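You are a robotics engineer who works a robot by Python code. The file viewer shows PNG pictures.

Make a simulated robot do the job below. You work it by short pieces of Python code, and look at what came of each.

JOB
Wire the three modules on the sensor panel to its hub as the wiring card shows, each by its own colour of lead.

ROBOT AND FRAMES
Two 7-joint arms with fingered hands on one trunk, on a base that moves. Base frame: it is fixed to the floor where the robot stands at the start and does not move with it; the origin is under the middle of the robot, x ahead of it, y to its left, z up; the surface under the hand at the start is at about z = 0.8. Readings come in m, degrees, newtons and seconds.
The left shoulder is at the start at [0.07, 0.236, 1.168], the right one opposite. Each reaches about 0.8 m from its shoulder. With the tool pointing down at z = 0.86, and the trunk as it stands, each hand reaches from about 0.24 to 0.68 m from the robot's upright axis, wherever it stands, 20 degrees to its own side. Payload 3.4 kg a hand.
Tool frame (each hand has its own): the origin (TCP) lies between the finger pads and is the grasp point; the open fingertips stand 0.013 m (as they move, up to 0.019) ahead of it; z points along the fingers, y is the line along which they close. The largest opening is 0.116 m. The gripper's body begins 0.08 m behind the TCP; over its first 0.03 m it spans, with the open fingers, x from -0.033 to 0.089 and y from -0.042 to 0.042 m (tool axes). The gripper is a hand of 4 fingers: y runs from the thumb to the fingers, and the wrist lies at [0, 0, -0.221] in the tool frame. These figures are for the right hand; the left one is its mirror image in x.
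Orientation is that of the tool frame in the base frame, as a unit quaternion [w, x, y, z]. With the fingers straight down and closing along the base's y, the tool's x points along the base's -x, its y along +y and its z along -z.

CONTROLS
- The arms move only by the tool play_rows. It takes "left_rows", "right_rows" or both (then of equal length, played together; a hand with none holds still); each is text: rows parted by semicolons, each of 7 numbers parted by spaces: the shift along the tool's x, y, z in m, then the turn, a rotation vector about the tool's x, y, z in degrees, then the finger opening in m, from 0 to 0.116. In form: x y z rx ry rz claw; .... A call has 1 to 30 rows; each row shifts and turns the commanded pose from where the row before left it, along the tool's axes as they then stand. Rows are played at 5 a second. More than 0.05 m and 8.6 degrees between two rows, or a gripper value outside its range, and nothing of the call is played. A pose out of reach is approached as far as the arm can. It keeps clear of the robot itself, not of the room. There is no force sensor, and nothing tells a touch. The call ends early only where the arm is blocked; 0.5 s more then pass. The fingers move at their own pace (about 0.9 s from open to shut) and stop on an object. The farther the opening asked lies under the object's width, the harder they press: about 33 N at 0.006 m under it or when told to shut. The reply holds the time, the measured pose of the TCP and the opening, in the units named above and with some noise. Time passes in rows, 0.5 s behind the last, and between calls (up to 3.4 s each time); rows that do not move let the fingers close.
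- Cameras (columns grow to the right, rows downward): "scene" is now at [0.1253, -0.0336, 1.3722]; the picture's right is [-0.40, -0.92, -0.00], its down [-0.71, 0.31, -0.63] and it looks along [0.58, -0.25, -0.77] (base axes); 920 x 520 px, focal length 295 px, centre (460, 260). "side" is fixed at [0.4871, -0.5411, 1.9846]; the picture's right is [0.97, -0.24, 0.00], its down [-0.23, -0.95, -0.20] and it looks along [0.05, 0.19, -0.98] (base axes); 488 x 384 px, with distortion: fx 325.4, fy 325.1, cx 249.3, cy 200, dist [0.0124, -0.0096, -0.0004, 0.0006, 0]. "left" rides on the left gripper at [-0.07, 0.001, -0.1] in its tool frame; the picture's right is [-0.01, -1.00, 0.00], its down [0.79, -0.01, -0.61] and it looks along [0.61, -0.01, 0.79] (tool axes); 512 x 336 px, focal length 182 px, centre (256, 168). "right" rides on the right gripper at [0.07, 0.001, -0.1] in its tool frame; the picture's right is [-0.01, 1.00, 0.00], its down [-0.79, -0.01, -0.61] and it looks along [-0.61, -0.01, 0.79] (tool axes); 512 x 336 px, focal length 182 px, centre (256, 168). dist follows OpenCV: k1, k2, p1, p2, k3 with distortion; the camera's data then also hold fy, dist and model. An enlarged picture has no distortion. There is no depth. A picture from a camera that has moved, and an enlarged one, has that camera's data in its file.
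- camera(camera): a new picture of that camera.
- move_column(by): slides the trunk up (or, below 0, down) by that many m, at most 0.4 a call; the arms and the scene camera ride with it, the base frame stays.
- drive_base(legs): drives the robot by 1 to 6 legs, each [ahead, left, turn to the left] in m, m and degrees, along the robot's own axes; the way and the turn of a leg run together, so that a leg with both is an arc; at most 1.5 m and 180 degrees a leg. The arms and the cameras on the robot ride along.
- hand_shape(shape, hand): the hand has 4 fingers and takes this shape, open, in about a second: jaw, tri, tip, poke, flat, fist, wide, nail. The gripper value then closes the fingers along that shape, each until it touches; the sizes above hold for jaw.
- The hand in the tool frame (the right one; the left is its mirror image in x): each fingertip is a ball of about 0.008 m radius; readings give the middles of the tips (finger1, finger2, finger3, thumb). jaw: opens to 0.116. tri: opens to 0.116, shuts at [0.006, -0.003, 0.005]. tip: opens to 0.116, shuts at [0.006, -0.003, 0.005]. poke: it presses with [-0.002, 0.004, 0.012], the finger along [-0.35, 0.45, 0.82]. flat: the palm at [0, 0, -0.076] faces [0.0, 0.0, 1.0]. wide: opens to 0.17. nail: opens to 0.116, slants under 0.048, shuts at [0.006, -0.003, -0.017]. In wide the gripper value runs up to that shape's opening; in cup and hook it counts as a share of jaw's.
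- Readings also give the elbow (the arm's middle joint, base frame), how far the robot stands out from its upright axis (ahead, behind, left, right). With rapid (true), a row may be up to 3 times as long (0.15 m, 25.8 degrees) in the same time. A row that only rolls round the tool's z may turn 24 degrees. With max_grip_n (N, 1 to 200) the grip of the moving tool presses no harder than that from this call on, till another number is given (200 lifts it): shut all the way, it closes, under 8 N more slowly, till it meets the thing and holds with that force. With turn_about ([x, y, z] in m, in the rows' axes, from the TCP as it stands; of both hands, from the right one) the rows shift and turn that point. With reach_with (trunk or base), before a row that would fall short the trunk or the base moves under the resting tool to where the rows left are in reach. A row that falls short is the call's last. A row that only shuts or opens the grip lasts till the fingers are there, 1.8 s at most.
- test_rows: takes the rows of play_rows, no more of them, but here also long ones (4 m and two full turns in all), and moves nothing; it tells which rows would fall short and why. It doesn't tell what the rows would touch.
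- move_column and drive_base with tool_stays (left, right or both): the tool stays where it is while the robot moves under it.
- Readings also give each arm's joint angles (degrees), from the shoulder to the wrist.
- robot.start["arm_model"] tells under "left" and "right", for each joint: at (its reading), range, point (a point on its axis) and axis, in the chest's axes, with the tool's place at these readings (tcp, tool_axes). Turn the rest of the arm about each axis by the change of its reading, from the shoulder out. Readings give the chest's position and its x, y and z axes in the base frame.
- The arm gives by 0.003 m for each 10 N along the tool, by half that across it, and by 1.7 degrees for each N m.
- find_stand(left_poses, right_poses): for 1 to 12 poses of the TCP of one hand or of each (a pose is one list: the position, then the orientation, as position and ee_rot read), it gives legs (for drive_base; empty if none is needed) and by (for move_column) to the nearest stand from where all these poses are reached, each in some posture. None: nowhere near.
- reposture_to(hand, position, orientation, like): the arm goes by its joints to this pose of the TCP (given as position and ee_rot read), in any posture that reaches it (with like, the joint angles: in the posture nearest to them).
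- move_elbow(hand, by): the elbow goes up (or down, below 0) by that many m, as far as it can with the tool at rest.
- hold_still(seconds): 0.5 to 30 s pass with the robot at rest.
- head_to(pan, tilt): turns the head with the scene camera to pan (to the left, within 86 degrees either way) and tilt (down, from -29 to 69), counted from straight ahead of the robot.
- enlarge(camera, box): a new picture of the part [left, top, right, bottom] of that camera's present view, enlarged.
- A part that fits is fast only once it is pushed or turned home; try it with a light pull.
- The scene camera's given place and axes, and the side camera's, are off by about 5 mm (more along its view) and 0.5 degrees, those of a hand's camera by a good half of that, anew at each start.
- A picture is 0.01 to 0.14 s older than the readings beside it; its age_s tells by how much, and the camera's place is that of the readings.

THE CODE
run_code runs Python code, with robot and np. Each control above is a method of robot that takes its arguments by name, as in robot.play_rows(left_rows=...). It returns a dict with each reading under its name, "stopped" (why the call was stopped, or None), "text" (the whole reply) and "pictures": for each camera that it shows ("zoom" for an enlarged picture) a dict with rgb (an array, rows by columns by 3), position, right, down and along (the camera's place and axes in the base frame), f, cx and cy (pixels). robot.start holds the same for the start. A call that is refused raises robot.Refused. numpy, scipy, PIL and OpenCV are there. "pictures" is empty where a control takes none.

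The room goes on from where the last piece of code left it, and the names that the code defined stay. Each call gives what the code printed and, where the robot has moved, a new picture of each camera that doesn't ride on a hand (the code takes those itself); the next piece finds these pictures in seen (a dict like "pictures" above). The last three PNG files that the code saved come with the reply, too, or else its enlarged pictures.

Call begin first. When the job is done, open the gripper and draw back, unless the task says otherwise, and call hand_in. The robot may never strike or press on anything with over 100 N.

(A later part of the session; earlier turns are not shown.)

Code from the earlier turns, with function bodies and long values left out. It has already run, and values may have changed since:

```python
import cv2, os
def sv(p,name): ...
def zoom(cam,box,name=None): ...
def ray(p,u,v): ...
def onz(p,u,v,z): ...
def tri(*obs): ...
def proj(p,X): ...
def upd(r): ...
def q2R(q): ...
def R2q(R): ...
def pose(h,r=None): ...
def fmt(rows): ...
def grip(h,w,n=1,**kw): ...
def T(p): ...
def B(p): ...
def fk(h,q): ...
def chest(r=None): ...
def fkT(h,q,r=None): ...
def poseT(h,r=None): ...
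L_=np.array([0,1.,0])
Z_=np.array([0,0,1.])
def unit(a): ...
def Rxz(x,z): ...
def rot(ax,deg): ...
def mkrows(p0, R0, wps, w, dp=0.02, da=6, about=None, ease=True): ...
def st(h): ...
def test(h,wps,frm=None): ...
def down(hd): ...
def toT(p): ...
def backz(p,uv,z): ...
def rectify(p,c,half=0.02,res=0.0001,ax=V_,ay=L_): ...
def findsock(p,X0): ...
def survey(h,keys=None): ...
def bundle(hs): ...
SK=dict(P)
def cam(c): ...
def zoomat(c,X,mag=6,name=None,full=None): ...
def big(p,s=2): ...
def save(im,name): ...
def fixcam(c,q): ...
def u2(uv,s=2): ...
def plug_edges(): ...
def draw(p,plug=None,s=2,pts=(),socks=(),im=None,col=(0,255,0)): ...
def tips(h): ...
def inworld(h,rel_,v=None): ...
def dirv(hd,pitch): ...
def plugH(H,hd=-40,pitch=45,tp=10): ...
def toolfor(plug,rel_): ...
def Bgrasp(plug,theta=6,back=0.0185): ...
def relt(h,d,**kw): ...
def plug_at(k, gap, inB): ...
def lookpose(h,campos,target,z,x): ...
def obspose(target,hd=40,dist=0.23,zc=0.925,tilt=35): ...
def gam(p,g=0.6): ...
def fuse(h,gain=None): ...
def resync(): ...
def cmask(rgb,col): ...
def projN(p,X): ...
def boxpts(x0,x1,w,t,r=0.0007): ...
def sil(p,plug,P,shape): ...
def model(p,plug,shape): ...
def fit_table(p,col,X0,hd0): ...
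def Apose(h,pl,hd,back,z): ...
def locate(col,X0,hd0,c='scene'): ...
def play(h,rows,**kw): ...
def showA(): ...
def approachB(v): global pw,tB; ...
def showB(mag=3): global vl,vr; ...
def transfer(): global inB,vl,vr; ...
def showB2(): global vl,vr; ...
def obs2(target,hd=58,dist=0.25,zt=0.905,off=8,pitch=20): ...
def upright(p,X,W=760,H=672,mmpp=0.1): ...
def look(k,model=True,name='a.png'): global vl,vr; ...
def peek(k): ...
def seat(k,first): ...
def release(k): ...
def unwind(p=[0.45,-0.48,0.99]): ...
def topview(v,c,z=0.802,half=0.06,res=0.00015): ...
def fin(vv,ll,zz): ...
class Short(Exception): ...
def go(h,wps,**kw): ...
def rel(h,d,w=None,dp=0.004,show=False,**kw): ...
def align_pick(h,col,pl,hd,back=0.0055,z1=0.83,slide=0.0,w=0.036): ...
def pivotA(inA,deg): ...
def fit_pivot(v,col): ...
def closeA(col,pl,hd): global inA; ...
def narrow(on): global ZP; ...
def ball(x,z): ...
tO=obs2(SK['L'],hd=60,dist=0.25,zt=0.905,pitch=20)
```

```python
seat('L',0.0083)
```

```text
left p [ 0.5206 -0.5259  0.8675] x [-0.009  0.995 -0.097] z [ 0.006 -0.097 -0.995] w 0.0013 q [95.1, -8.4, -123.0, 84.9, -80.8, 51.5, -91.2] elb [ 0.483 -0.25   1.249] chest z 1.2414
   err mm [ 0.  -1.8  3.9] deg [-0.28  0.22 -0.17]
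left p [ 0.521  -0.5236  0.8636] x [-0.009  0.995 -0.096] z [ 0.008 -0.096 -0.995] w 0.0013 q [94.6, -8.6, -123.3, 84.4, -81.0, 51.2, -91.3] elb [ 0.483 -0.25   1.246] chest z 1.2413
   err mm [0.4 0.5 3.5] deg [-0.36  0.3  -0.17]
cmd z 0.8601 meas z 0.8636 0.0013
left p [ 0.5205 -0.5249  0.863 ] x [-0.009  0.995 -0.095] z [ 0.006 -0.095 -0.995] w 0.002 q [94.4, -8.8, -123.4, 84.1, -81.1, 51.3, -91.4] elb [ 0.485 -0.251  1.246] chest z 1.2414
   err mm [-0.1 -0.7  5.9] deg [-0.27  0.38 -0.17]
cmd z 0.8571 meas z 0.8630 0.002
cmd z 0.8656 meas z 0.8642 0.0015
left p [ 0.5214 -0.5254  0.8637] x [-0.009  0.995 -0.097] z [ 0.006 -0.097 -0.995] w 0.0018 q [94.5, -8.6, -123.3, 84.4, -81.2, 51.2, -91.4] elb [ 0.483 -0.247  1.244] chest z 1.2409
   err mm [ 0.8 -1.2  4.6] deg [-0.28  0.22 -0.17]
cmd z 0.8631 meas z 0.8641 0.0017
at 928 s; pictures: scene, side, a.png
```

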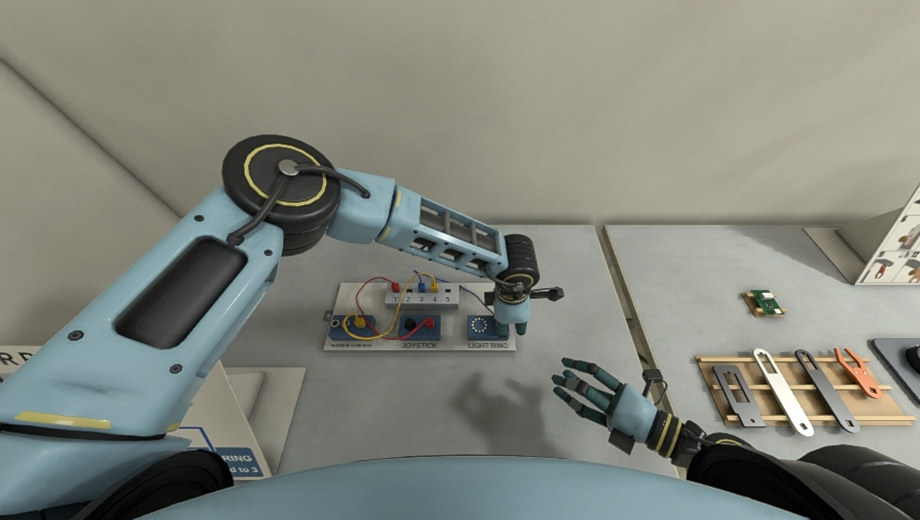

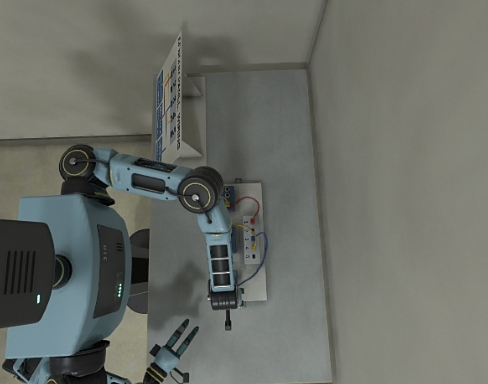

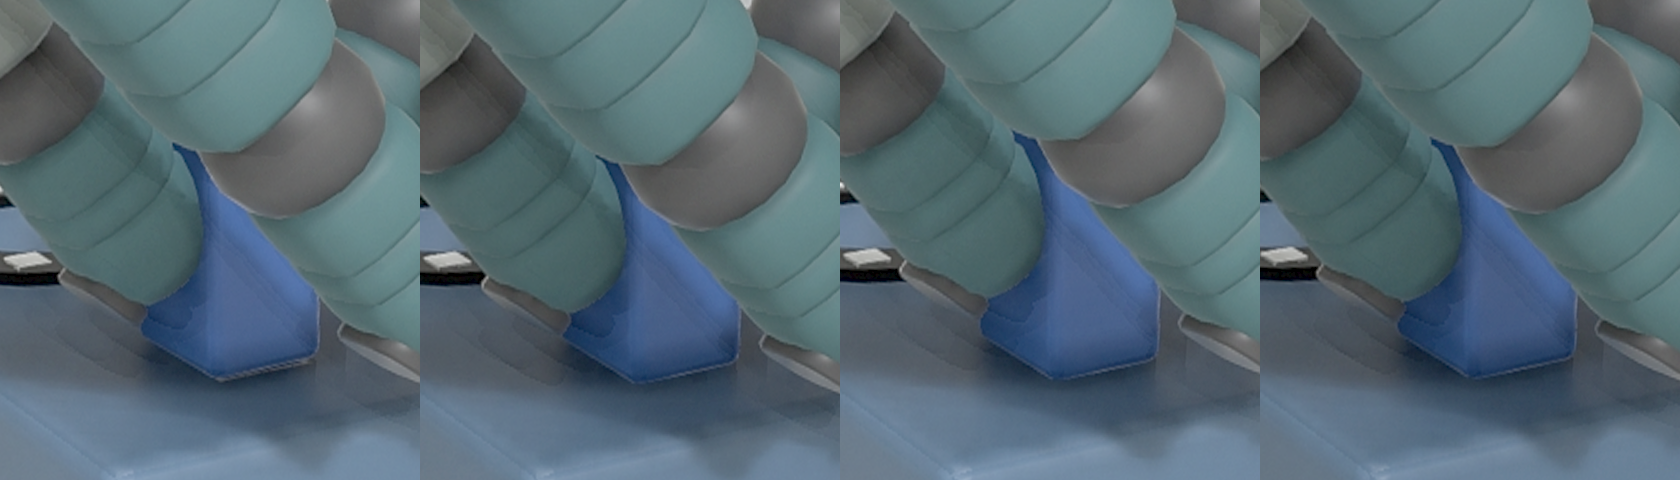

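```python
grip('left',0.026,n=2)
rel('left',[0,-0.004,0.015],dp=0.004)
vr=upright(zoomat('right',SK['L']+[0,0,0.03],mag=3),SK['L']+[0,0,0.03],W=800,H=672,mmpp=0.18)
vl=zoomat('left',SK['L']+[0,0.01,0.03],mag=2.5)
save(np.hstack([big(gam(vl)['rgb'],2)[:,112:912] if False else cv2.resize(gam(vl)['rgb'],None,fx=2,fy=2)[:,112:912],gam(vr)['rgb']]),'a.png')
```

```text
at 931 s; pictures: scene, side, a.png
```

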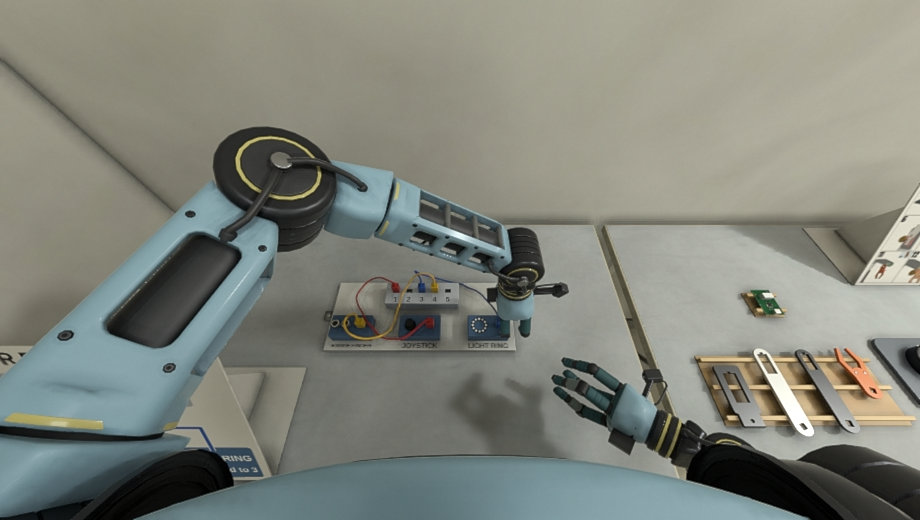

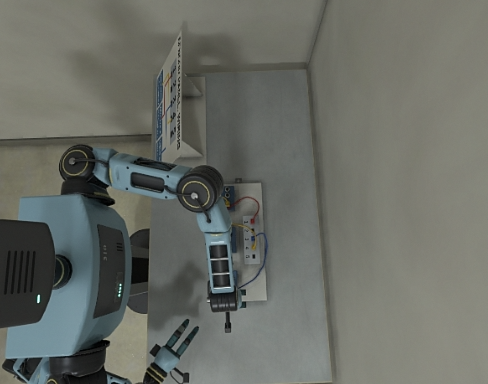

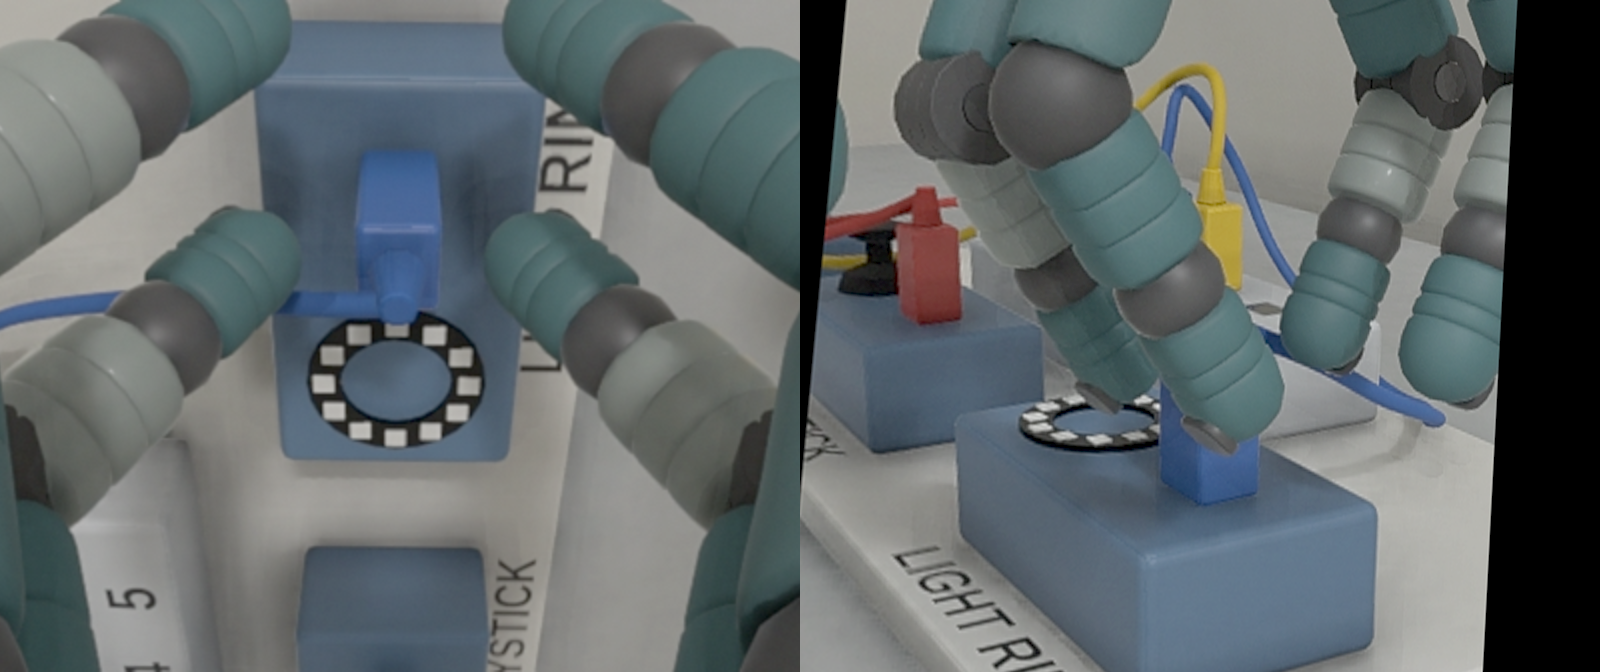

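```python
rel('left',[0,-0.006,0.04],dp=0.008); rel('left',[0,0,0.10],dp=0.015)
upd(robot.hold_still(seconds=1.0))
a1=upright(zoomat('right',SK['L']+[0,0,0.015],mag=6),SK['L']+[0,0,0.015],W=600,H=600,mmpp=0.11)
X=np.array([0.57,-0.33,0.86])
a2=zoomat('right',X,mag=5)
save(np.hstack([gam(a1)['rgb'],cv2.resize(gam(a2)['rgb'],(914,600))]),'a.png')
tp=(np.array([0.56,-0.22,1.15]),down(150))
r=test('left',[(np.array([0.54,-0.42,1.10]),down(120)),tp])
```

```text
every row is in reach
left fingertips at the last pose, as now bent (base frame): [[0.533, -0.33, 1.144], [0.505, -0.304, 1.144], [0.476, -0.335, 1.144], [0.504, -0.361, 1.145]]
at 936 s; pictures: scene, side, a.png
```

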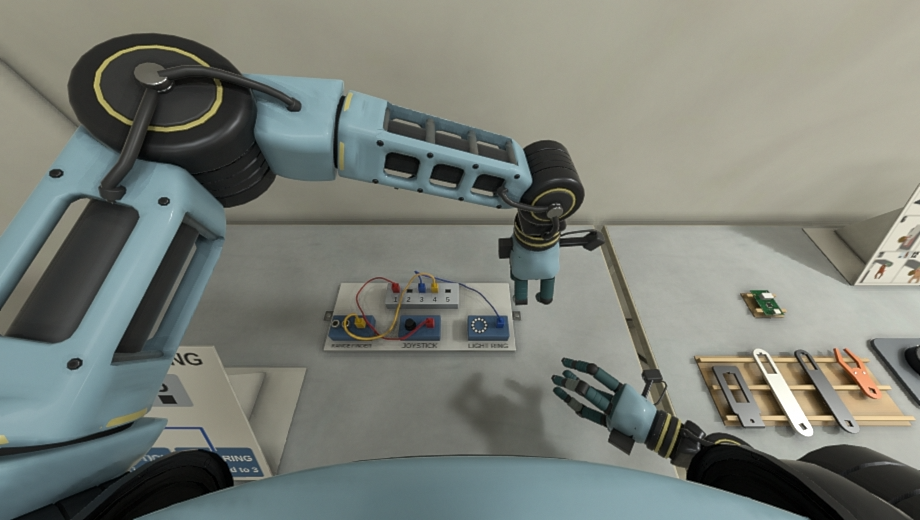

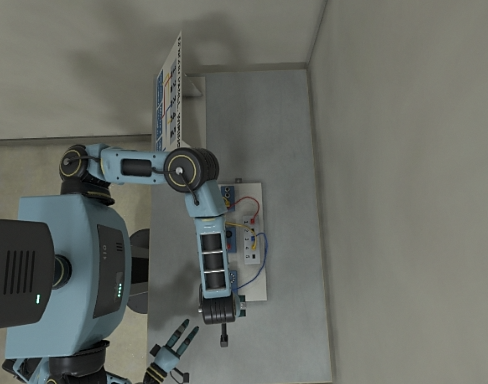

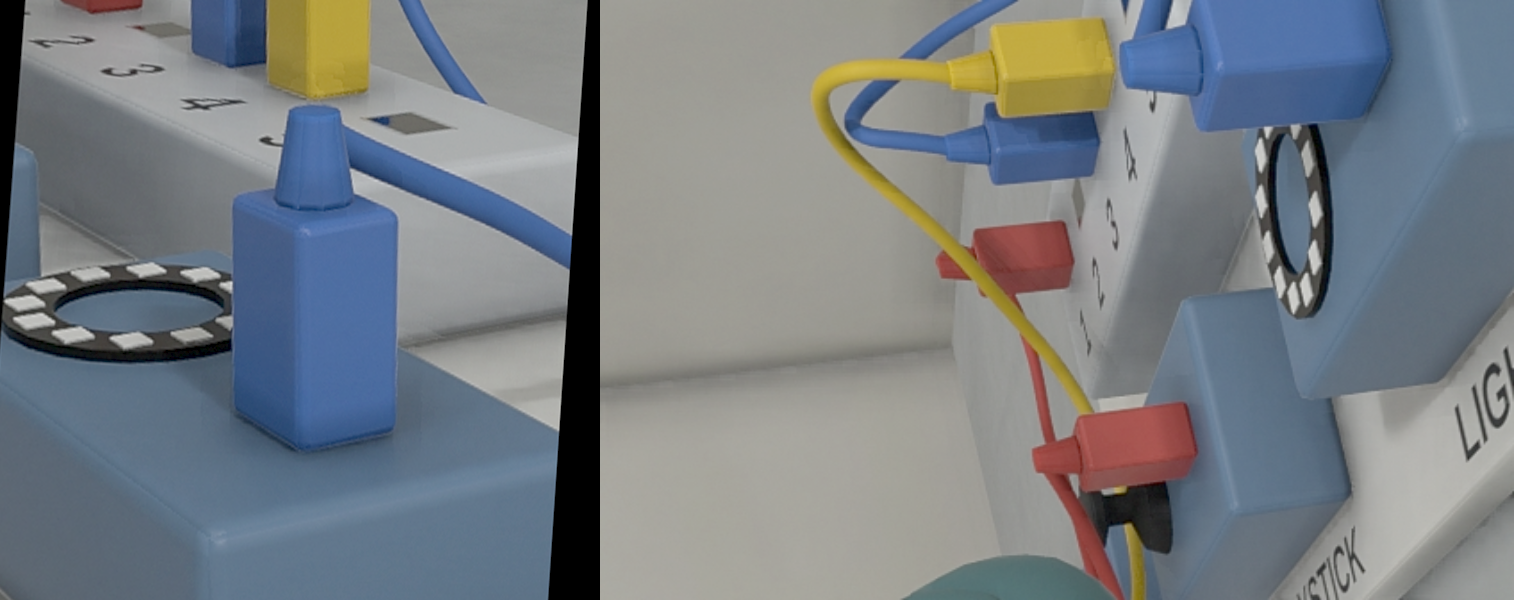

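```python
go('left',[(np.array([0.54,-0.42,1.10]),down(120)),tp],w=0.06)
wr=[(tO[0]+[0.04,-0.05,0.08],tO[1])]
r=test('right',wr)
if 'every row' in r['text']: go('right',wr,w=0.06)
st('left'); st('right')
r=robot.drive_base(legs=[[-0.10,0,0]]); upd(r); print(r['stopped']); resync()
upd(robot.hold_still(seconds=2))
z1=zoomat('scene',np.array([0.56,-0.35,0.85]),mag=4.5)
z2=zoomat('scene',np.array([0.30,0.07,0.95]),mag=2.5)
save(z1['rgb'],'a.png'); save(z2['rgb'],'b.png')
z3=zoomat('side',np.array([0.57,-0.35,0.85]),mag=3)
save(cv2.resize(z3['rgb'],None,fx=1.6,fy=1.6),'c.png')
```

```text
left p [ 0.561  -0.2205  1.1491] x [-0.865  0.501  0.001] z [ 0.     0.002 -1.   ] w 0.0593 q [134.2, 50.1, -117.5, 112.1, -62.1, 88.0, -66.2] elb [0.361 0.008 1.366] chest z 1.2417
   err mm [ 1.  -0.5 -0.9] deg [-0.11  0.04  0.09]
every row is in reach
right fingertips at the last pose, as now bent (base frame): [[0.302, -0.751, 0.963], [0.277, -0.722, 0.962], [0.288, -0.713, 1.004], [0.313, -0.742, 1.004]]
right p [ 0.4376 -0.6566  0.9842] x [ 0.788 -0.616  0.002] z [ 0.579  0.74  -0.343] w 0.0596 q [-49.0, 2.6, 39.7, 139.0, -81.8, 77.5, -77.5] elb [ 0.033 -0.692  1.049] chest z 1.2417
   err mm [ 0.2  0.7 -0.8] deg [-0.08  0.06 -0.1 ]
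left p [ 0.5611 -0.2207  1.149 ] x [-0.865  0.501  0.   ] z [ 0.  0. -1.] w 0.0593 q [134.2, 50.1, -117.5, 112.1, -62.1, 88.0, -66.3] elb [0.361 0.008 1.366] chest z 1.2417
right p [ 0.4376 -0.6566  0.9842] x [ 0.788 -0.616  0.002] z [ 0.579  0.74  -0.343] w 0.0596 q [-49.0, 2.6, 39.7, 139.0, -81.8, 77.5, -77.5] elb [ 0.033 -0.692  1.049] chest z 1.2417
None
robot [ 0.0447 -0.4254] 0.8000000000000007
at 948 s; pictures: scene, side, a.png, b.png, c.png
```

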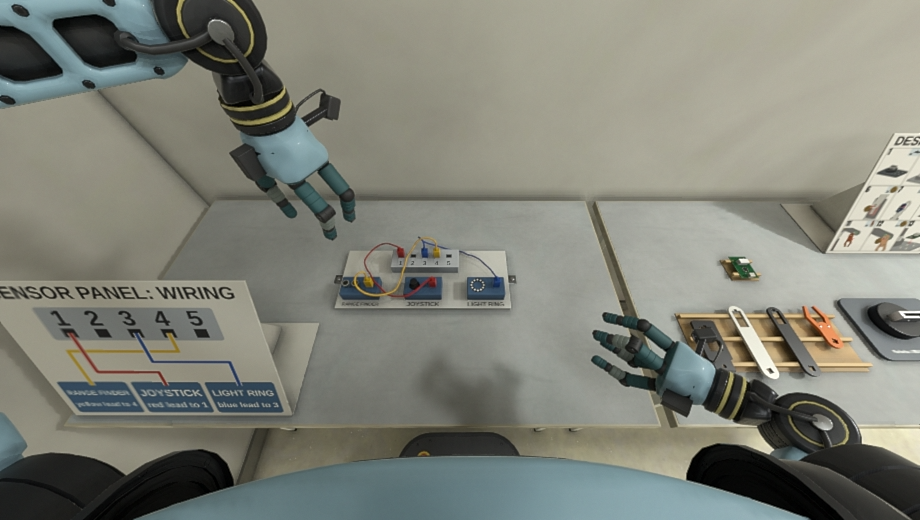

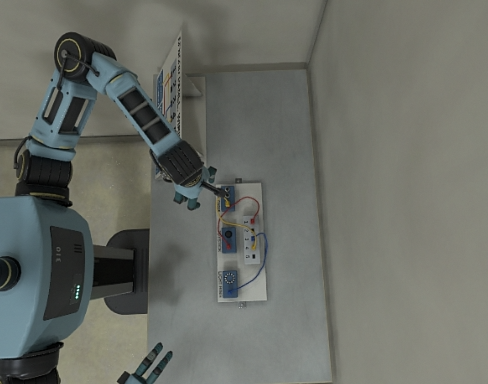

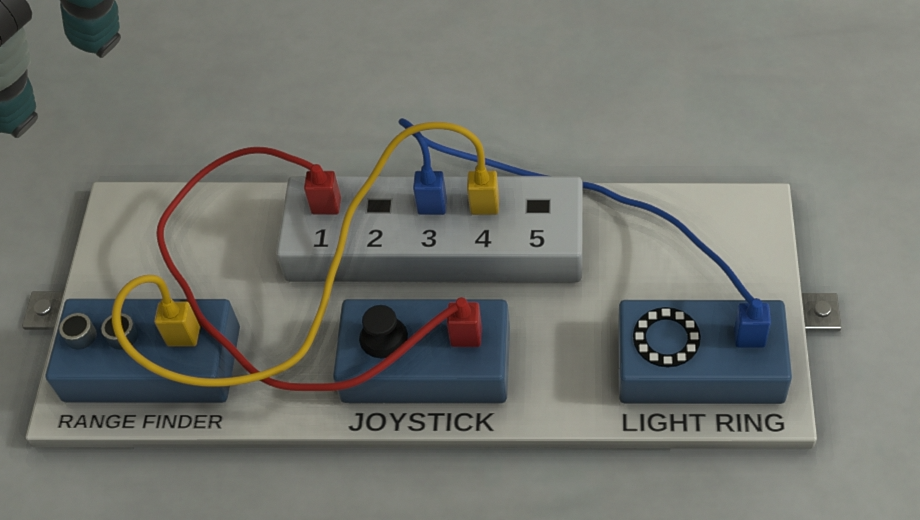

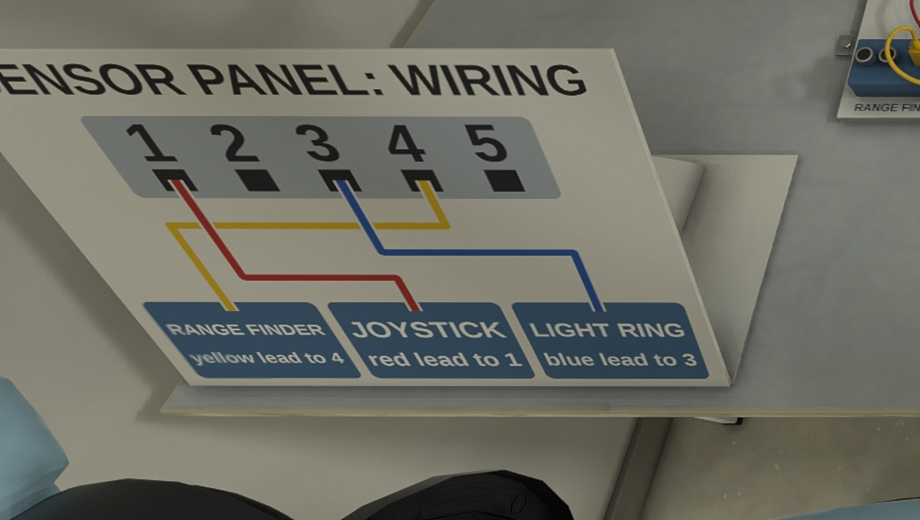

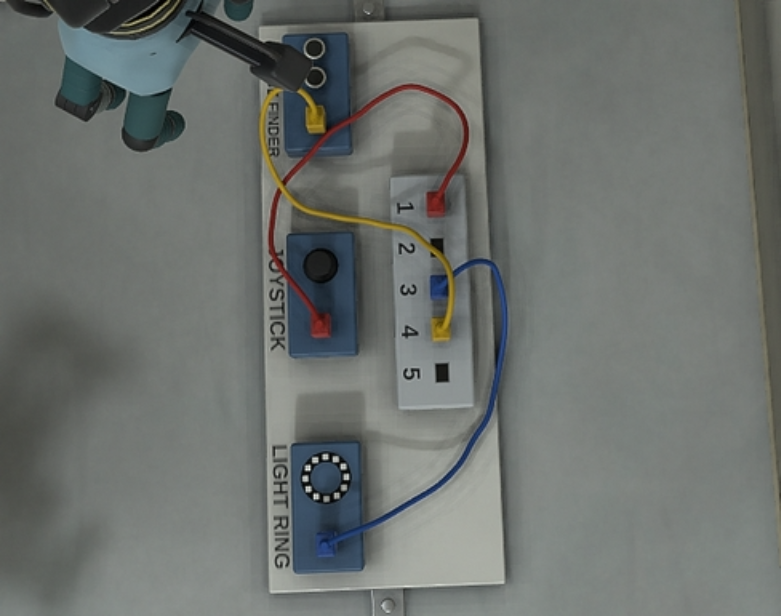

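```python
ims=[]
for k in ['R','J','1']:
    X=SK[k]+[0,0,0.012]
    pl=(SK[k],np.column_stack([-Z_,L_,np.cross(-Z_,L_)]))
    try:
        u=upright(zoomat('right',X,mag=6),X,W=420,H=420,mmpp=0.18); i1=gam(u)['rgb']
    except Exception as e:
        print(e); i1=np.zeros((420,420,3),np.uint8)
    z=zoomat('scene',X,mag=6); i2=cv2.resize(gam(z)['rgb'][155:365,355:565],(420,420),interpolation=cv2.INTER_CUBIC)
    ims.append(np.vstack([i1,i2]))
save(np.hstack(ims),'a.png')
```

```text
at 948 s; pictures: a.png
```

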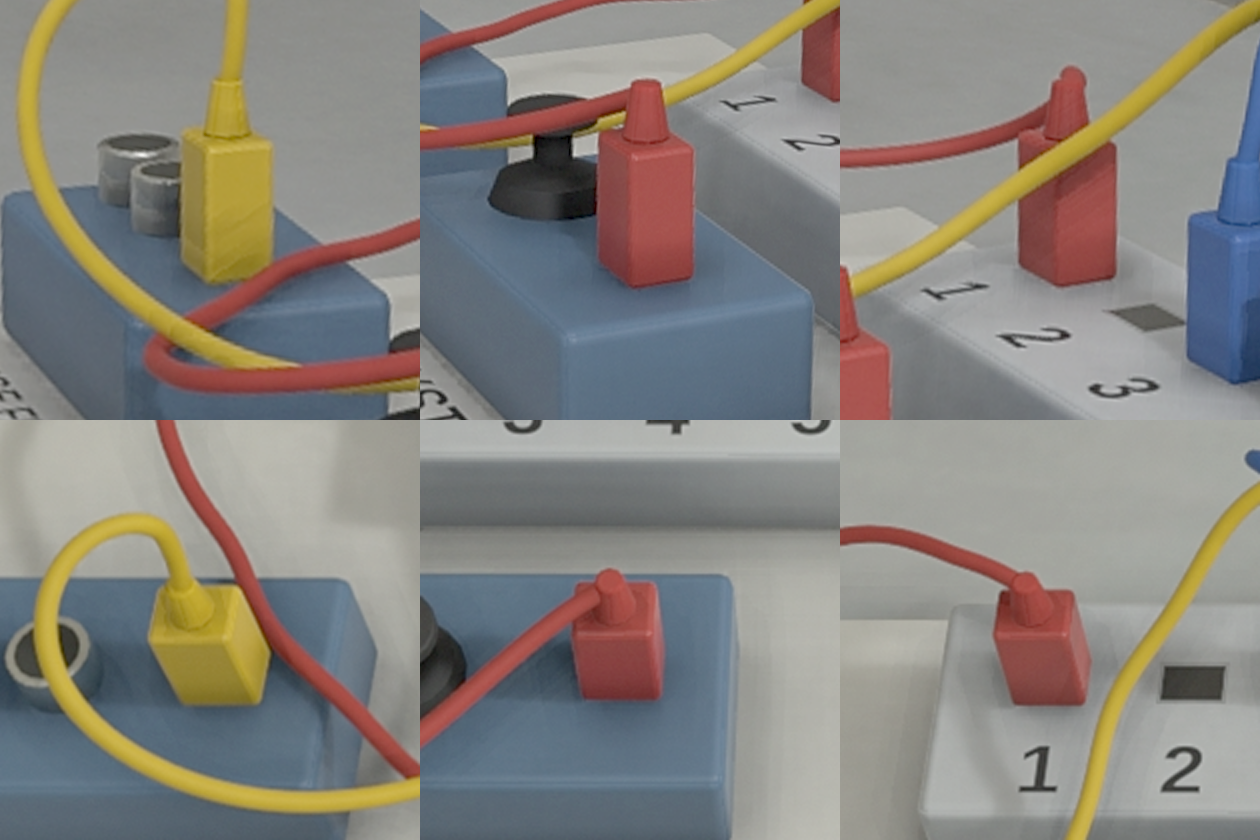

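Request:
hand_in()

```text
Handed in.
```

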